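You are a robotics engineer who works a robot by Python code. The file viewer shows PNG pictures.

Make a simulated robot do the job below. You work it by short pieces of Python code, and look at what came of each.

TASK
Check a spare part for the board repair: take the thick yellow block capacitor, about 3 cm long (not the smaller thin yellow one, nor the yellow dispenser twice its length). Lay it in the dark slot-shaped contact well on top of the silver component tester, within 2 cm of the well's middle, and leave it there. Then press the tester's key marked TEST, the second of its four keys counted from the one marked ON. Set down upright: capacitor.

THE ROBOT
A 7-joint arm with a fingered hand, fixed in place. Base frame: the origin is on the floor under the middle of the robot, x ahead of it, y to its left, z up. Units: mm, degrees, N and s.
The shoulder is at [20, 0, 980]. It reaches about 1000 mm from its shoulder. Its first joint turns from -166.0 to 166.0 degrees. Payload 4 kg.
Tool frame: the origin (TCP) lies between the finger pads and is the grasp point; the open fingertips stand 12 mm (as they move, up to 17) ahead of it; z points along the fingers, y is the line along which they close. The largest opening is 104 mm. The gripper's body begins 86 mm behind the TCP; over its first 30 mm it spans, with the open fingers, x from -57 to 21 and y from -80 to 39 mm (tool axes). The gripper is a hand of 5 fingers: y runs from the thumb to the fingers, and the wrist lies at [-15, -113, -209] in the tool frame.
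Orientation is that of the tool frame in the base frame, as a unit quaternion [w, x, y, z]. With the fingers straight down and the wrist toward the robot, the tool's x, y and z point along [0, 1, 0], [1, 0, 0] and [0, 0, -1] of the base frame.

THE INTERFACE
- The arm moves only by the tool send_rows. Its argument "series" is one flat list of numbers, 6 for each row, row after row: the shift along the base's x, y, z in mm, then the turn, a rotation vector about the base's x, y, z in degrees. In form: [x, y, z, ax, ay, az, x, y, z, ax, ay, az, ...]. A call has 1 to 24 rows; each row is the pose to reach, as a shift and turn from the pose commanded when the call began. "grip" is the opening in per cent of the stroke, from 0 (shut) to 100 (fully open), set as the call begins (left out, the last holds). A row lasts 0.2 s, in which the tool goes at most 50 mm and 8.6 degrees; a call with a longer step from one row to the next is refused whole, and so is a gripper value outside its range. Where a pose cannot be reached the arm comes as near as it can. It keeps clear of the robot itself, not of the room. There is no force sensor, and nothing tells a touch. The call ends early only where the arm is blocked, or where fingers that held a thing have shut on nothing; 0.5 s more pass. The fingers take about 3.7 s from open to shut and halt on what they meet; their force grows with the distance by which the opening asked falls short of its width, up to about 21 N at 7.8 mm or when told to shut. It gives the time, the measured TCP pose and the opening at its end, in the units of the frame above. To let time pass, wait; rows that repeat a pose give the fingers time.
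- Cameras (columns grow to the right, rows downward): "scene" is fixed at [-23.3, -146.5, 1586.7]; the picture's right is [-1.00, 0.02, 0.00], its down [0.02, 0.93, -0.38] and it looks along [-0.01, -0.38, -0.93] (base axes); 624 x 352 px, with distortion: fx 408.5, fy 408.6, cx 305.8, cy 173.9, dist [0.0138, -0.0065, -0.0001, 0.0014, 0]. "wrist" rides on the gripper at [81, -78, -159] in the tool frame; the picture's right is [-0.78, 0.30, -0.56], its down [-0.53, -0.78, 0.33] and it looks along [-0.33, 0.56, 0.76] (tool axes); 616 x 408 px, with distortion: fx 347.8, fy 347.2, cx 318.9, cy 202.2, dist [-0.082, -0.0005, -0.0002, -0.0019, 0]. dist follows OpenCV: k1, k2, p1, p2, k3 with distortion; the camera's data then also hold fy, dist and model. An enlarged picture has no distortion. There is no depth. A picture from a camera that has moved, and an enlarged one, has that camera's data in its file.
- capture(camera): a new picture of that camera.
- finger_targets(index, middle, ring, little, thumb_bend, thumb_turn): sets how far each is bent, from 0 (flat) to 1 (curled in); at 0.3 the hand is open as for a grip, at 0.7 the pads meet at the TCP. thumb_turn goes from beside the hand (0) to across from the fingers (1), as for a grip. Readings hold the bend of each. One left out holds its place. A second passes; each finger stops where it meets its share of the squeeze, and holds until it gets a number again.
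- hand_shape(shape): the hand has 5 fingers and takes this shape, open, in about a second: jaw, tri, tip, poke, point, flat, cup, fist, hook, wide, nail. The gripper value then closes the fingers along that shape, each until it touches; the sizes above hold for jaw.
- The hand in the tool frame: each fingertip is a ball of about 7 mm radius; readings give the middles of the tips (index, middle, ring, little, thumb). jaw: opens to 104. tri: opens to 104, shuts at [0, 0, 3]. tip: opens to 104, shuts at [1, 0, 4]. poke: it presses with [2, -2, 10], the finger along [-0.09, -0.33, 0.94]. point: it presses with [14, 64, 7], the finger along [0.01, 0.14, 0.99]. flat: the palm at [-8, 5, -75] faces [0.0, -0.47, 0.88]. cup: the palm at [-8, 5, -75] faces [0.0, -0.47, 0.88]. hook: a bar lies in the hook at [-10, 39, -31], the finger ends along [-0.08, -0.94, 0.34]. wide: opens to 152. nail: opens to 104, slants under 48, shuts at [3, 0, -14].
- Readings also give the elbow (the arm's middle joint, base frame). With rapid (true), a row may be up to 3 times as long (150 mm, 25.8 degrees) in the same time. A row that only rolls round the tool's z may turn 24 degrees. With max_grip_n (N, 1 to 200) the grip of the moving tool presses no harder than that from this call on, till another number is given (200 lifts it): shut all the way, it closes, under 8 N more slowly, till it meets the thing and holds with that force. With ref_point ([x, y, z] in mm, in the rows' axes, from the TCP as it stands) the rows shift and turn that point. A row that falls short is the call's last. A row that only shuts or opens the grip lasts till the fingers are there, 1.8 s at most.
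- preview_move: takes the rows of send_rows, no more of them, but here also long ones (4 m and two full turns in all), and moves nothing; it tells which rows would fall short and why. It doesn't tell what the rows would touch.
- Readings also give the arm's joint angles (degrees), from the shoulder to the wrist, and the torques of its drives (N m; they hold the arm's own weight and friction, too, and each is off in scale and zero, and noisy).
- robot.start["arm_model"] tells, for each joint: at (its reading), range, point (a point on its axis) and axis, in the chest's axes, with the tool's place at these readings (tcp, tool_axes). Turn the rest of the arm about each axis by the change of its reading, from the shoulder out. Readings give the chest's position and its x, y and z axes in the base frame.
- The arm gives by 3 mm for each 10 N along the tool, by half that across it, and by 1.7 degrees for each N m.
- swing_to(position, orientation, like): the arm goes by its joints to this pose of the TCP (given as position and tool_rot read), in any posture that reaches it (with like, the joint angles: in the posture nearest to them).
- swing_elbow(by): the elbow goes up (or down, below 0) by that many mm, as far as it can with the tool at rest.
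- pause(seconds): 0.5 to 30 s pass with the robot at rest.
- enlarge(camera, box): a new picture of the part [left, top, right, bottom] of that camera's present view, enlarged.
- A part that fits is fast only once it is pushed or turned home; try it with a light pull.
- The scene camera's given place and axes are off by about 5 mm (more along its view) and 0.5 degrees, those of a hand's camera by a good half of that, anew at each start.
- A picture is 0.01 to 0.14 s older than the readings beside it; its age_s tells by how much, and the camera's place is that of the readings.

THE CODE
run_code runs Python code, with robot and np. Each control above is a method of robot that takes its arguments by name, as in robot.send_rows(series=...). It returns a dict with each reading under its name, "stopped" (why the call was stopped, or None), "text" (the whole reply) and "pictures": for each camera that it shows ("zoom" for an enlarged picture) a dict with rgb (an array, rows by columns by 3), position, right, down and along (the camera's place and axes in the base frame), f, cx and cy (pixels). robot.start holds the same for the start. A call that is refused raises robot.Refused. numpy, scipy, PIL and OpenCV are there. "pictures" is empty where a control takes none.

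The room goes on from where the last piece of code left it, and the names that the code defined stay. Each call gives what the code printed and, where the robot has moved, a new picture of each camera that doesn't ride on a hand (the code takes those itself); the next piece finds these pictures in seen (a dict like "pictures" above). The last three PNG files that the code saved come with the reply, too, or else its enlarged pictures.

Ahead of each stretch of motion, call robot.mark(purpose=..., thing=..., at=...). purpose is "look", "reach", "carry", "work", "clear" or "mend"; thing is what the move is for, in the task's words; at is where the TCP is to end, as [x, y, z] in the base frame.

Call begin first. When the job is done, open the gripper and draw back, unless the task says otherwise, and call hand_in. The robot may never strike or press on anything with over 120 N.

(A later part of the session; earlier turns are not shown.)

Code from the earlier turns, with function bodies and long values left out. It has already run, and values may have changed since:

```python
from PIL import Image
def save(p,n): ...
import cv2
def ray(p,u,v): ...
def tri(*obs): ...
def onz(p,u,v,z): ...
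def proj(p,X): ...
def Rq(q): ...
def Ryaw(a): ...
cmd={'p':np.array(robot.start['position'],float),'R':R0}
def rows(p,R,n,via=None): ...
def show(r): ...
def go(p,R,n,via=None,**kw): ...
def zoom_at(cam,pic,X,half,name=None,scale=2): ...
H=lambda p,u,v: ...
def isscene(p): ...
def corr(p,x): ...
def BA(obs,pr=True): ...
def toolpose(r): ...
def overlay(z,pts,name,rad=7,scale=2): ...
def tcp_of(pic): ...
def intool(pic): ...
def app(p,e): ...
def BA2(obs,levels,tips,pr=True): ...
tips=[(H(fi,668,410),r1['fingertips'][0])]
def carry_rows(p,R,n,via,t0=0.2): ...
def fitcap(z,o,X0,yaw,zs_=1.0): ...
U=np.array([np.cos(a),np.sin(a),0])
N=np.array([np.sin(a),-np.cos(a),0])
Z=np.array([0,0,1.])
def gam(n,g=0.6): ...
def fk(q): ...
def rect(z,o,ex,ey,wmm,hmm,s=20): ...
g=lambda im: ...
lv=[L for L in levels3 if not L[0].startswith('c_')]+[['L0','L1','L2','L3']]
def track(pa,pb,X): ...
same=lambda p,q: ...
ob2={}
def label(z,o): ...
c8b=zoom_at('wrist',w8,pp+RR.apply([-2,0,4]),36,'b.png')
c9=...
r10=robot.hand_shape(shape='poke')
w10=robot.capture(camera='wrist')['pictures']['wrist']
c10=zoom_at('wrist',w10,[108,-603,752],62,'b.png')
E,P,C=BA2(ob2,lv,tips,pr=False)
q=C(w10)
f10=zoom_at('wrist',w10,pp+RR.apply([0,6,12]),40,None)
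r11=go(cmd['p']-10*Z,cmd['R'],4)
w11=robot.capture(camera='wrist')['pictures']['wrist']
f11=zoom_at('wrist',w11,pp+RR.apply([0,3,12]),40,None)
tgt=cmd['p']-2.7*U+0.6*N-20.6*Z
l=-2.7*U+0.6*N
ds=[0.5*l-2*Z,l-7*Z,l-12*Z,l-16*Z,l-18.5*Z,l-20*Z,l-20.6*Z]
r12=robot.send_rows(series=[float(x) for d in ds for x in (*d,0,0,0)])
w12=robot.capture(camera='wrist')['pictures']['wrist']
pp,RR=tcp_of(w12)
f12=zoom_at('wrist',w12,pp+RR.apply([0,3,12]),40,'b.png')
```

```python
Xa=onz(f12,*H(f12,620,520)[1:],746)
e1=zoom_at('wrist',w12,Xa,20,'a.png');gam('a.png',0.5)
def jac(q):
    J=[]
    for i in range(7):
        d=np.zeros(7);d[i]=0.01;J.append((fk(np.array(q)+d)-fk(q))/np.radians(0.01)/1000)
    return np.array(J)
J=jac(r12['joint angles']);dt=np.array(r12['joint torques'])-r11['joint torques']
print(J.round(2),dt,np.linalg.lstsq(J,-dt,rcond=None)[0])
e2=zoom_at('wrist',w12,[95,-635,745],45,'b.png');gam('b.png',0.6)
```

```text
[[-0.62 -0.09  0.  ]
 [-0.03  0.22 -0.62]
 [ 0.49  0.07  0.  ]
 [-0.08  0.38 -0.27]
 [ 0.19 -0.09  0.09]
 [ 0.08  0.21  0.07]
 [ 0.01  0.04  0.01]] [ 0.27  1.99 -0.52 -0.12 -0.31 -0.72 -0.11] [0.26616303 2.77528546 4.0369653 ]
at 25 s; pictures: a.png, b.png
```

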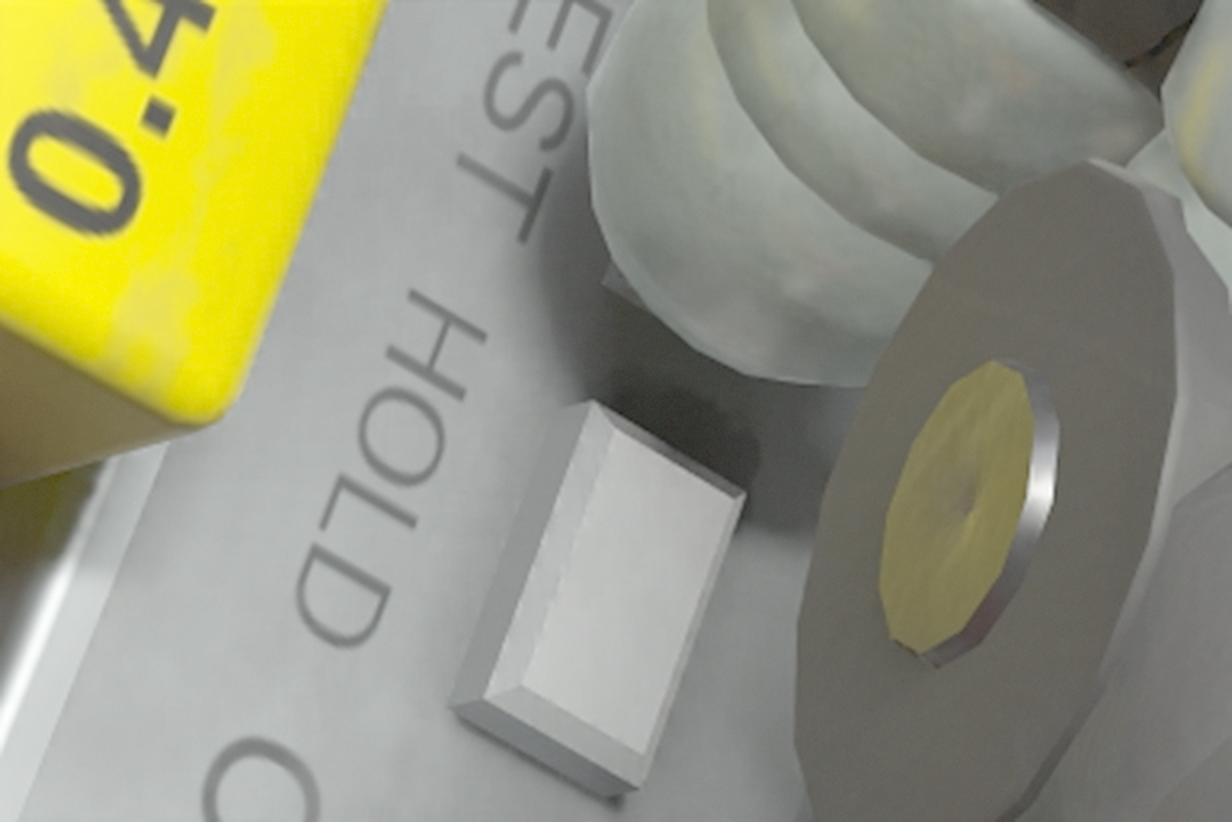

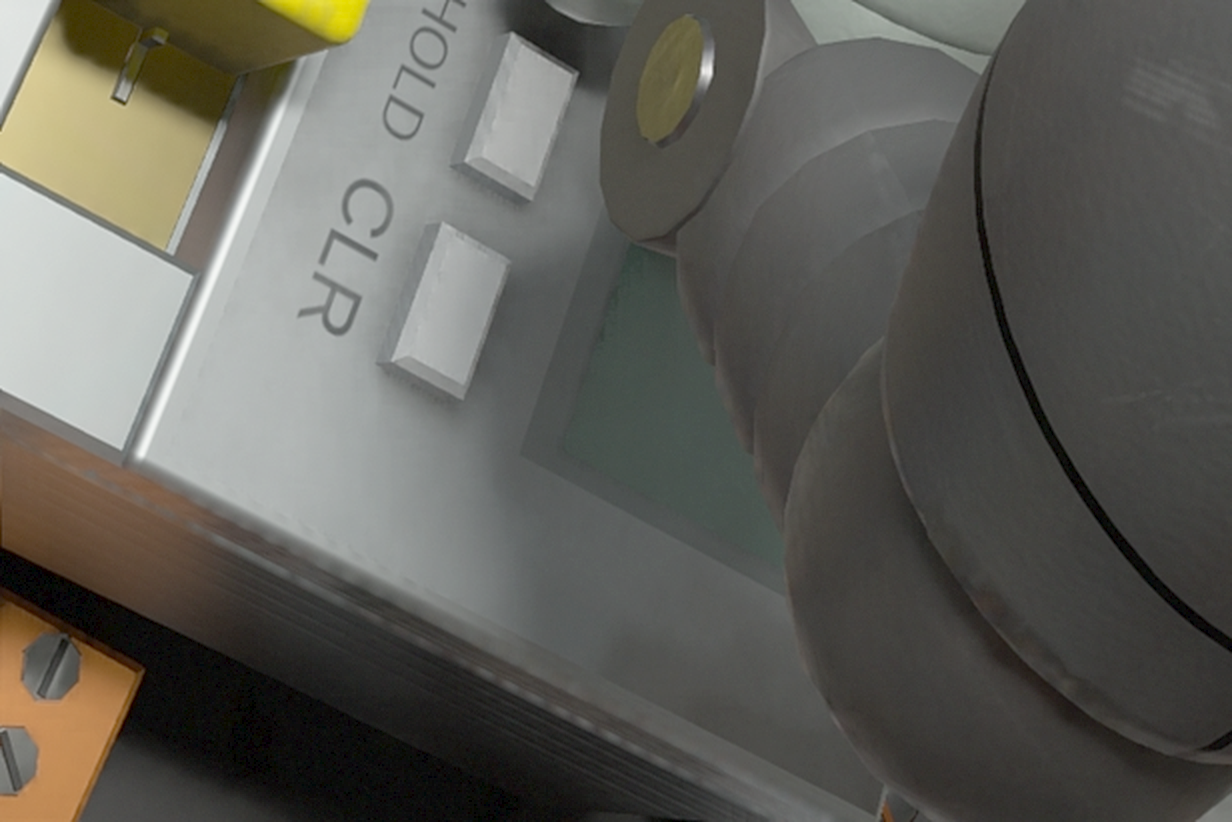

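```python
d=0.9*U-1.4*Z
r13=robot.send_rows(series=[*map(float,d),0,0,0]);cmd['p']=cmd['p']+d;show(r13)
w13=robot.capture(camera='wrist')['pictures']['wrist']
pp,RR=tcp_of(w13);print(pp,cmd['p'],fk(r13['joint angles']))
dt=np.array(r13['joint torques'])-r11['joint torques'];print(np.linalg.lstsq(J,-dt,rcond=None)[0])
e1=zoom_at('wrist',w13,Xa,20,'a.png');gam('a.png',0.5)
f13=zoom_at('wrist',w13,pp+RR.apply([0,-8,12]),62,'b.png');gam('b.png',0.75)
```

```text
stopped None
time_s 25.8
position [114.2, -616.5, 754.4]
tool_rot [0.0, 0.652, 0.758, 0.001]
finger_gap 0.0
bend [0.72, 0.93, 0.95, 0.96, 1.0, 1.0]
fingertips [[1.7, -1.6, 1.9], [-8.2, -4.1, -46.5], [-25.0, -6.8, -55.3], [-37.0, -9.3, -62.0], [5.7, -3.2, -40.7]]
joint angles [81.3, 61.7, -19.6, 62.7, 55.7, 76.4, -124.5]
joint torques [0.81, -23.66, -1.51, -6.18, 0.24, -0.34, -0.19]
[ 114.49475869 -616.66933087  753.4144777 ] [ 115.61678519 -616.67566426  752.        ] [ 114.65875833 -616.57035688  753.48799262]
[-0.82260643  0.89482569  5.62925653]
at 26 s; pictures: scene, a.png, b.png
```

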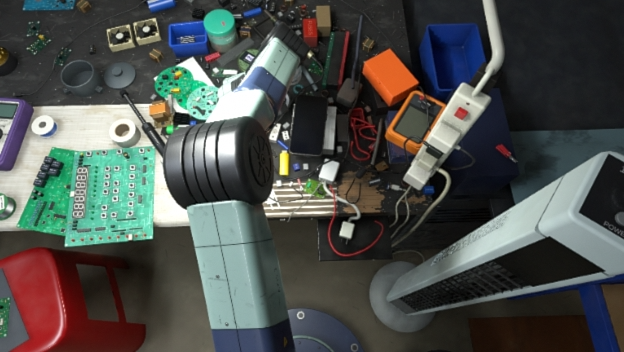

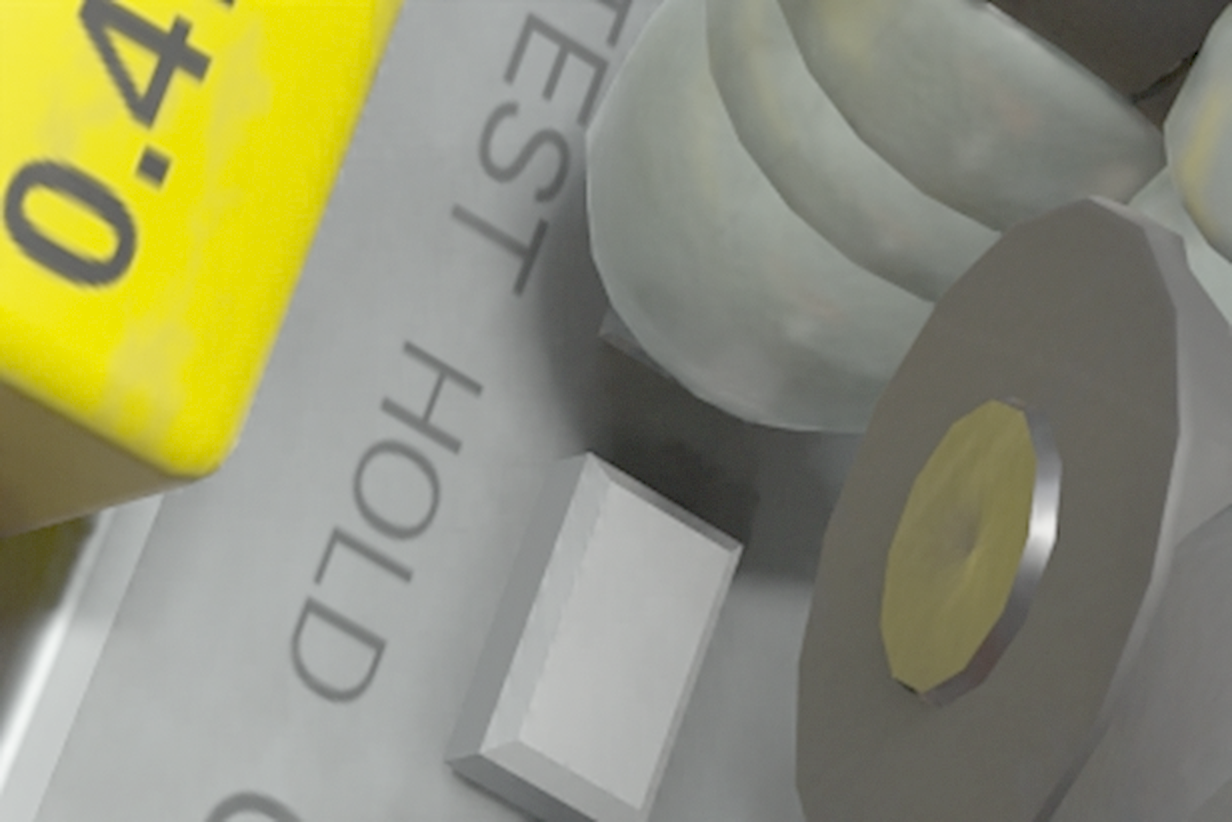

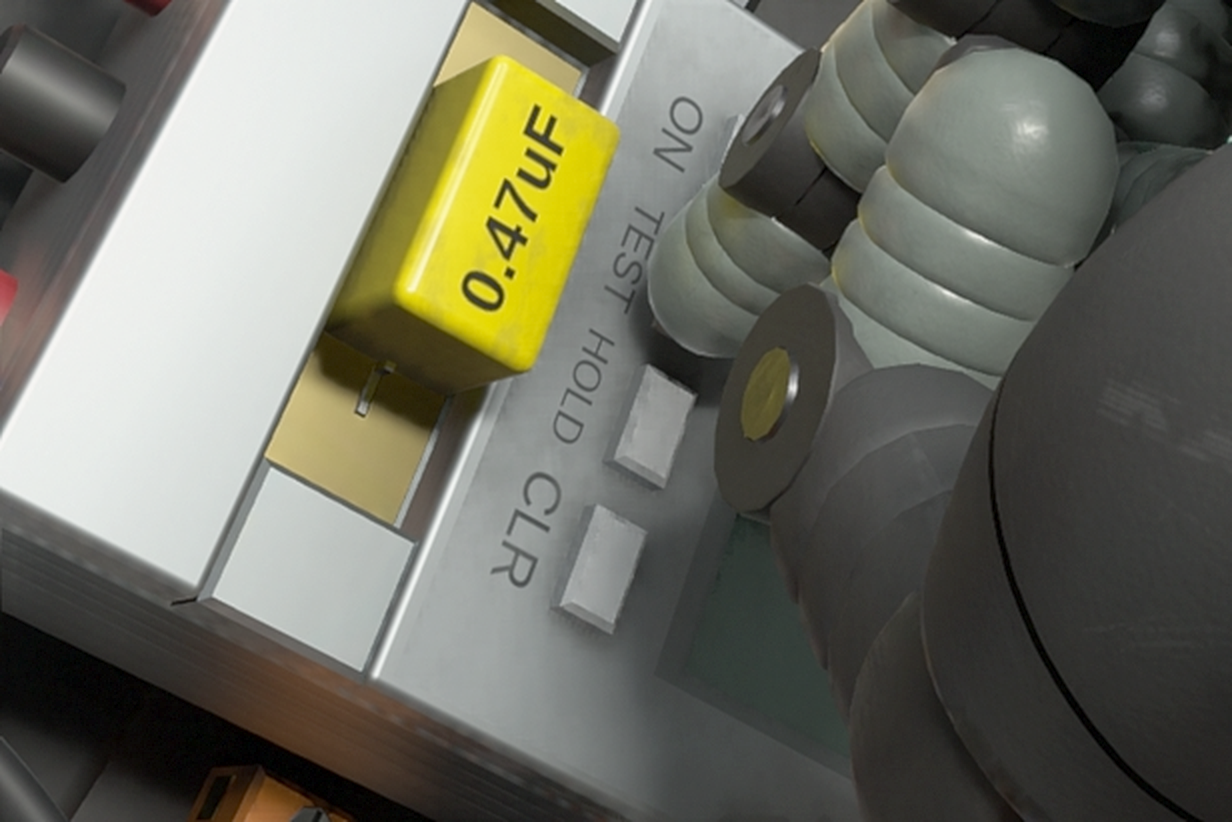

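```python
robot.mark(purpose='clear',thing='TEST key of the tester',at=[115.6,-616.7,865])
r14=go([cmd['p'][0],cmd['p'][1],865],cmd['R'],7)
w14=robot.capture(camera='wrist')['pictures']['wrist'];save(w14,'a.png')
f14=zoom_at('wrist',w14,[108,-610,745],58,'b.png')
```

```text
stopped None
time_s 27.5
position [115.7, -616.1, 863.2]
tool_rot [0.0, 0.652, 0.758, 0.001]
finger_gap 0.0
bend [0.71, 0.93, 0.95, 0.96, 1.0, 1.0]
fingertips [[2.3, -0.1, 3.6], [-8.2, -4.1, -46.5], [-25.0, -6.8, -55.3], [-37.0, -9.3, -62.0], [5.7, -3.2, -40.7]]
joint angles [80.4, 53.0, -21.8, 60.9, 53.3, 84.3, -117.6]
joint torques [1.61, -26.26, -1.65, -8.38, 0.68, 0.43, -0.04]
at 27 s; pictures: scene, a.png, b.png
```

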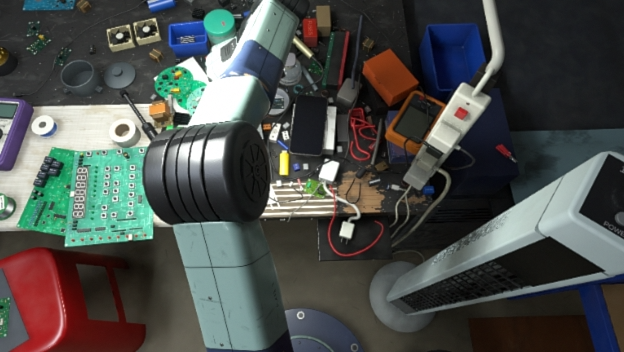

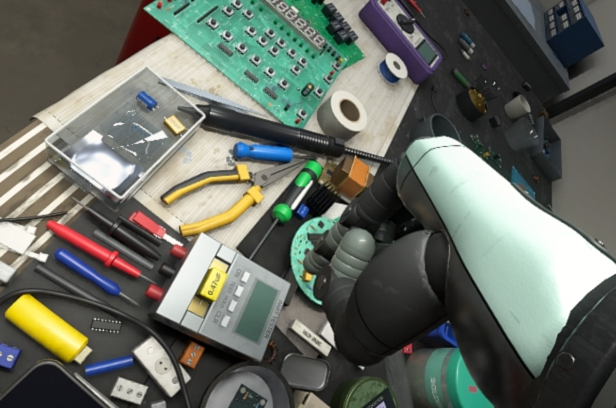

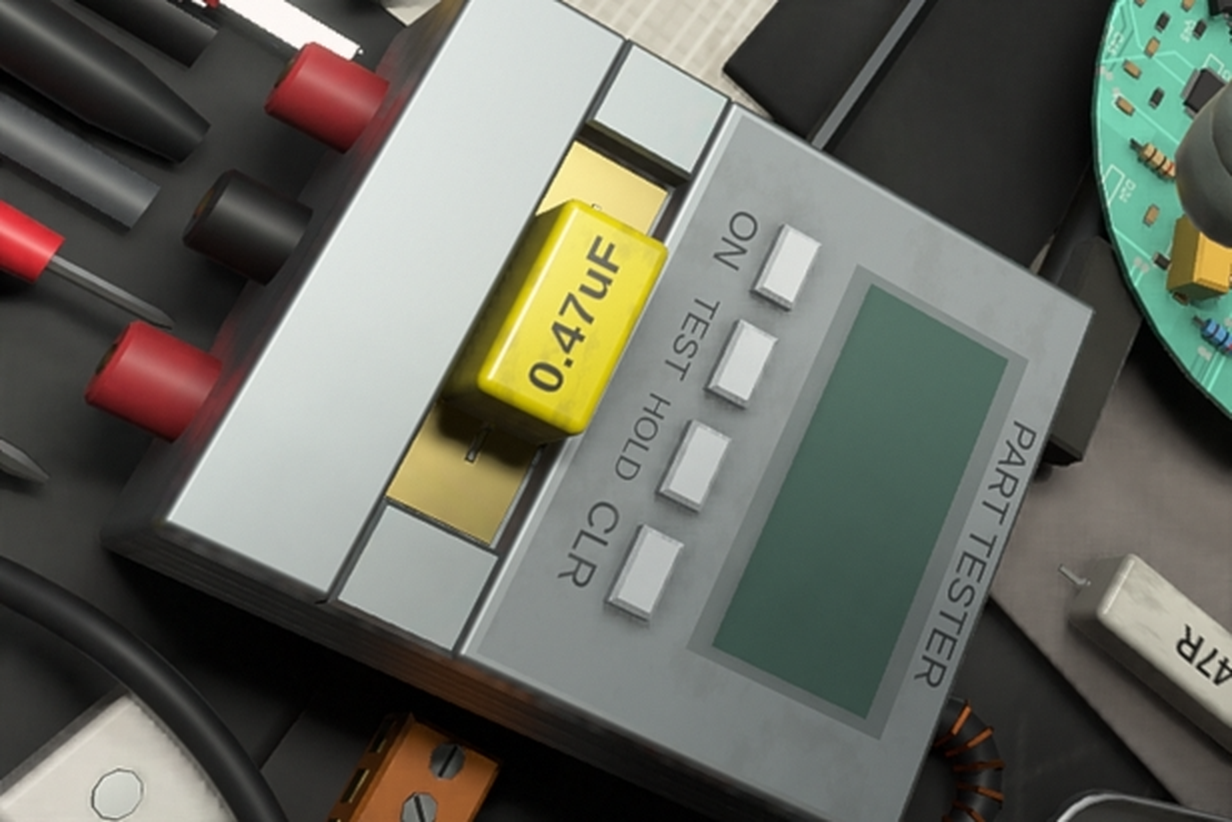

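```python
def crop(z,u,v,h):
    a=z['rgb'][int(v/2-h):int(v/2+h),int(u/2-h):int(u/2+h)].astype(float)
    a=np.clip(a/np.percentile(a,90),0,1)**0.6*255
    return cv2.resize(a.astype('uint8'),(500,500),interpolation=cv2.INTER_CUBIC)
Image.fromarray(np.hstack([crop(e1,620,335,45),crop(c8b,935,484,25),crop(c9,875,415,15)])).save('a.png')
label(f14,10*U+602*N+754.5*Z)
for k,uv in dict(wFL=(587,126),wFR=(385,499),TEST=(747,361)).items(): print(k,onz(C(f14),*H(f14,*uv)[1:],P[k][2]),P[k].round(1))
```

```text
label 0.972 [ 1.013  0.009 -0.016  1.011] u,n,z 11.31 603.2 757.08
wFL [ 128.1 -583.9  744.7] [ 126.6 -582.1  744.7]
wFR [  80.9 -590.9  744.6] [  79.8 -589.6  744.6]
TEST [ 116.1 -616.1  747.3] [ 114.8 -614.6  747.3]
at 27 s; pictures: a.png
```

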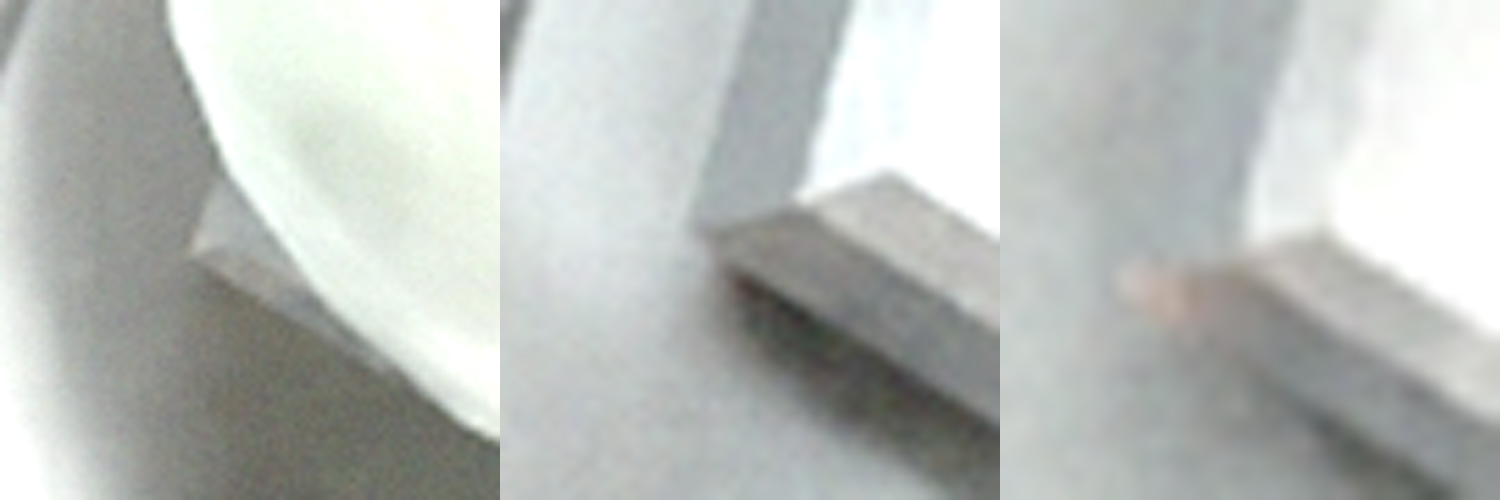

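```python
robot.mark(purpose='clear',thing='component tester',at=[115.6,-616.7,865])
r15=robot.hand_shape(shape='jaw');show(r15)
if r15['finger_gap']<95: r15=robot.pause(seconds=1.5);show(r15)
w15=robot.capture(camera='wrist')['pictures']['wrist'];save(w15,'a.png')
```

```text
stopped None
time_s 28.4
position [115.6, -616.1, 862.7]
tool_rot [0.0, 0.652, 0.758, 0.001]
finger_gap 96.0
bend [0.31, 0.34, 0.36, 0.4, 0.34, 0.98]
fingertips [[5.8, 56.2, 2.5], [-12.7, 53.8, 5.3], [-28.1, 51.1, 1.8], [-45.4, 48.1, -14.1], [-0.2, -56.4, 1.8]]
joint angles [80.4, 53.1, -21.8, 60.8, 53.2, 84.4, -117.5]
joint torques [0.95, -26.94, -1.34, -7.9, 0.82, 0.41, -0.07]
at 28 s; pictures: scene, a.png
```

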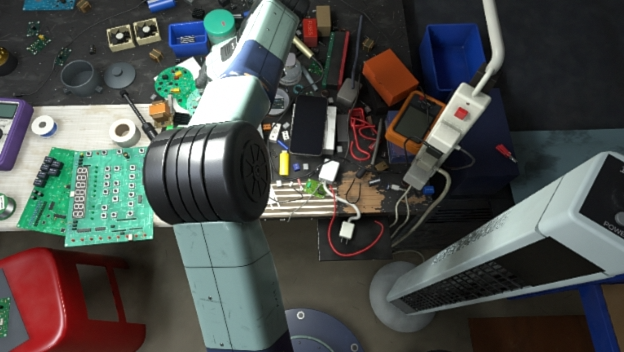

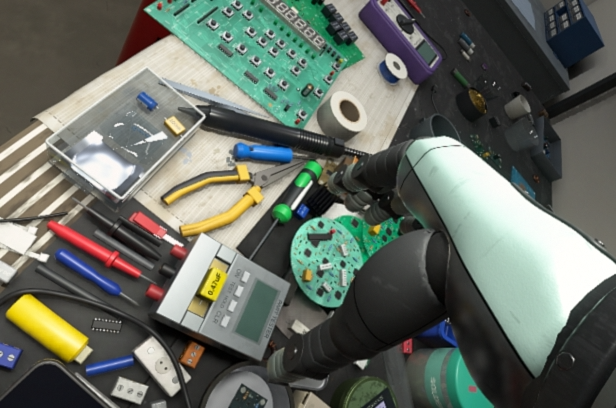

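Request:
hand_in()

```text
Handed in.
```

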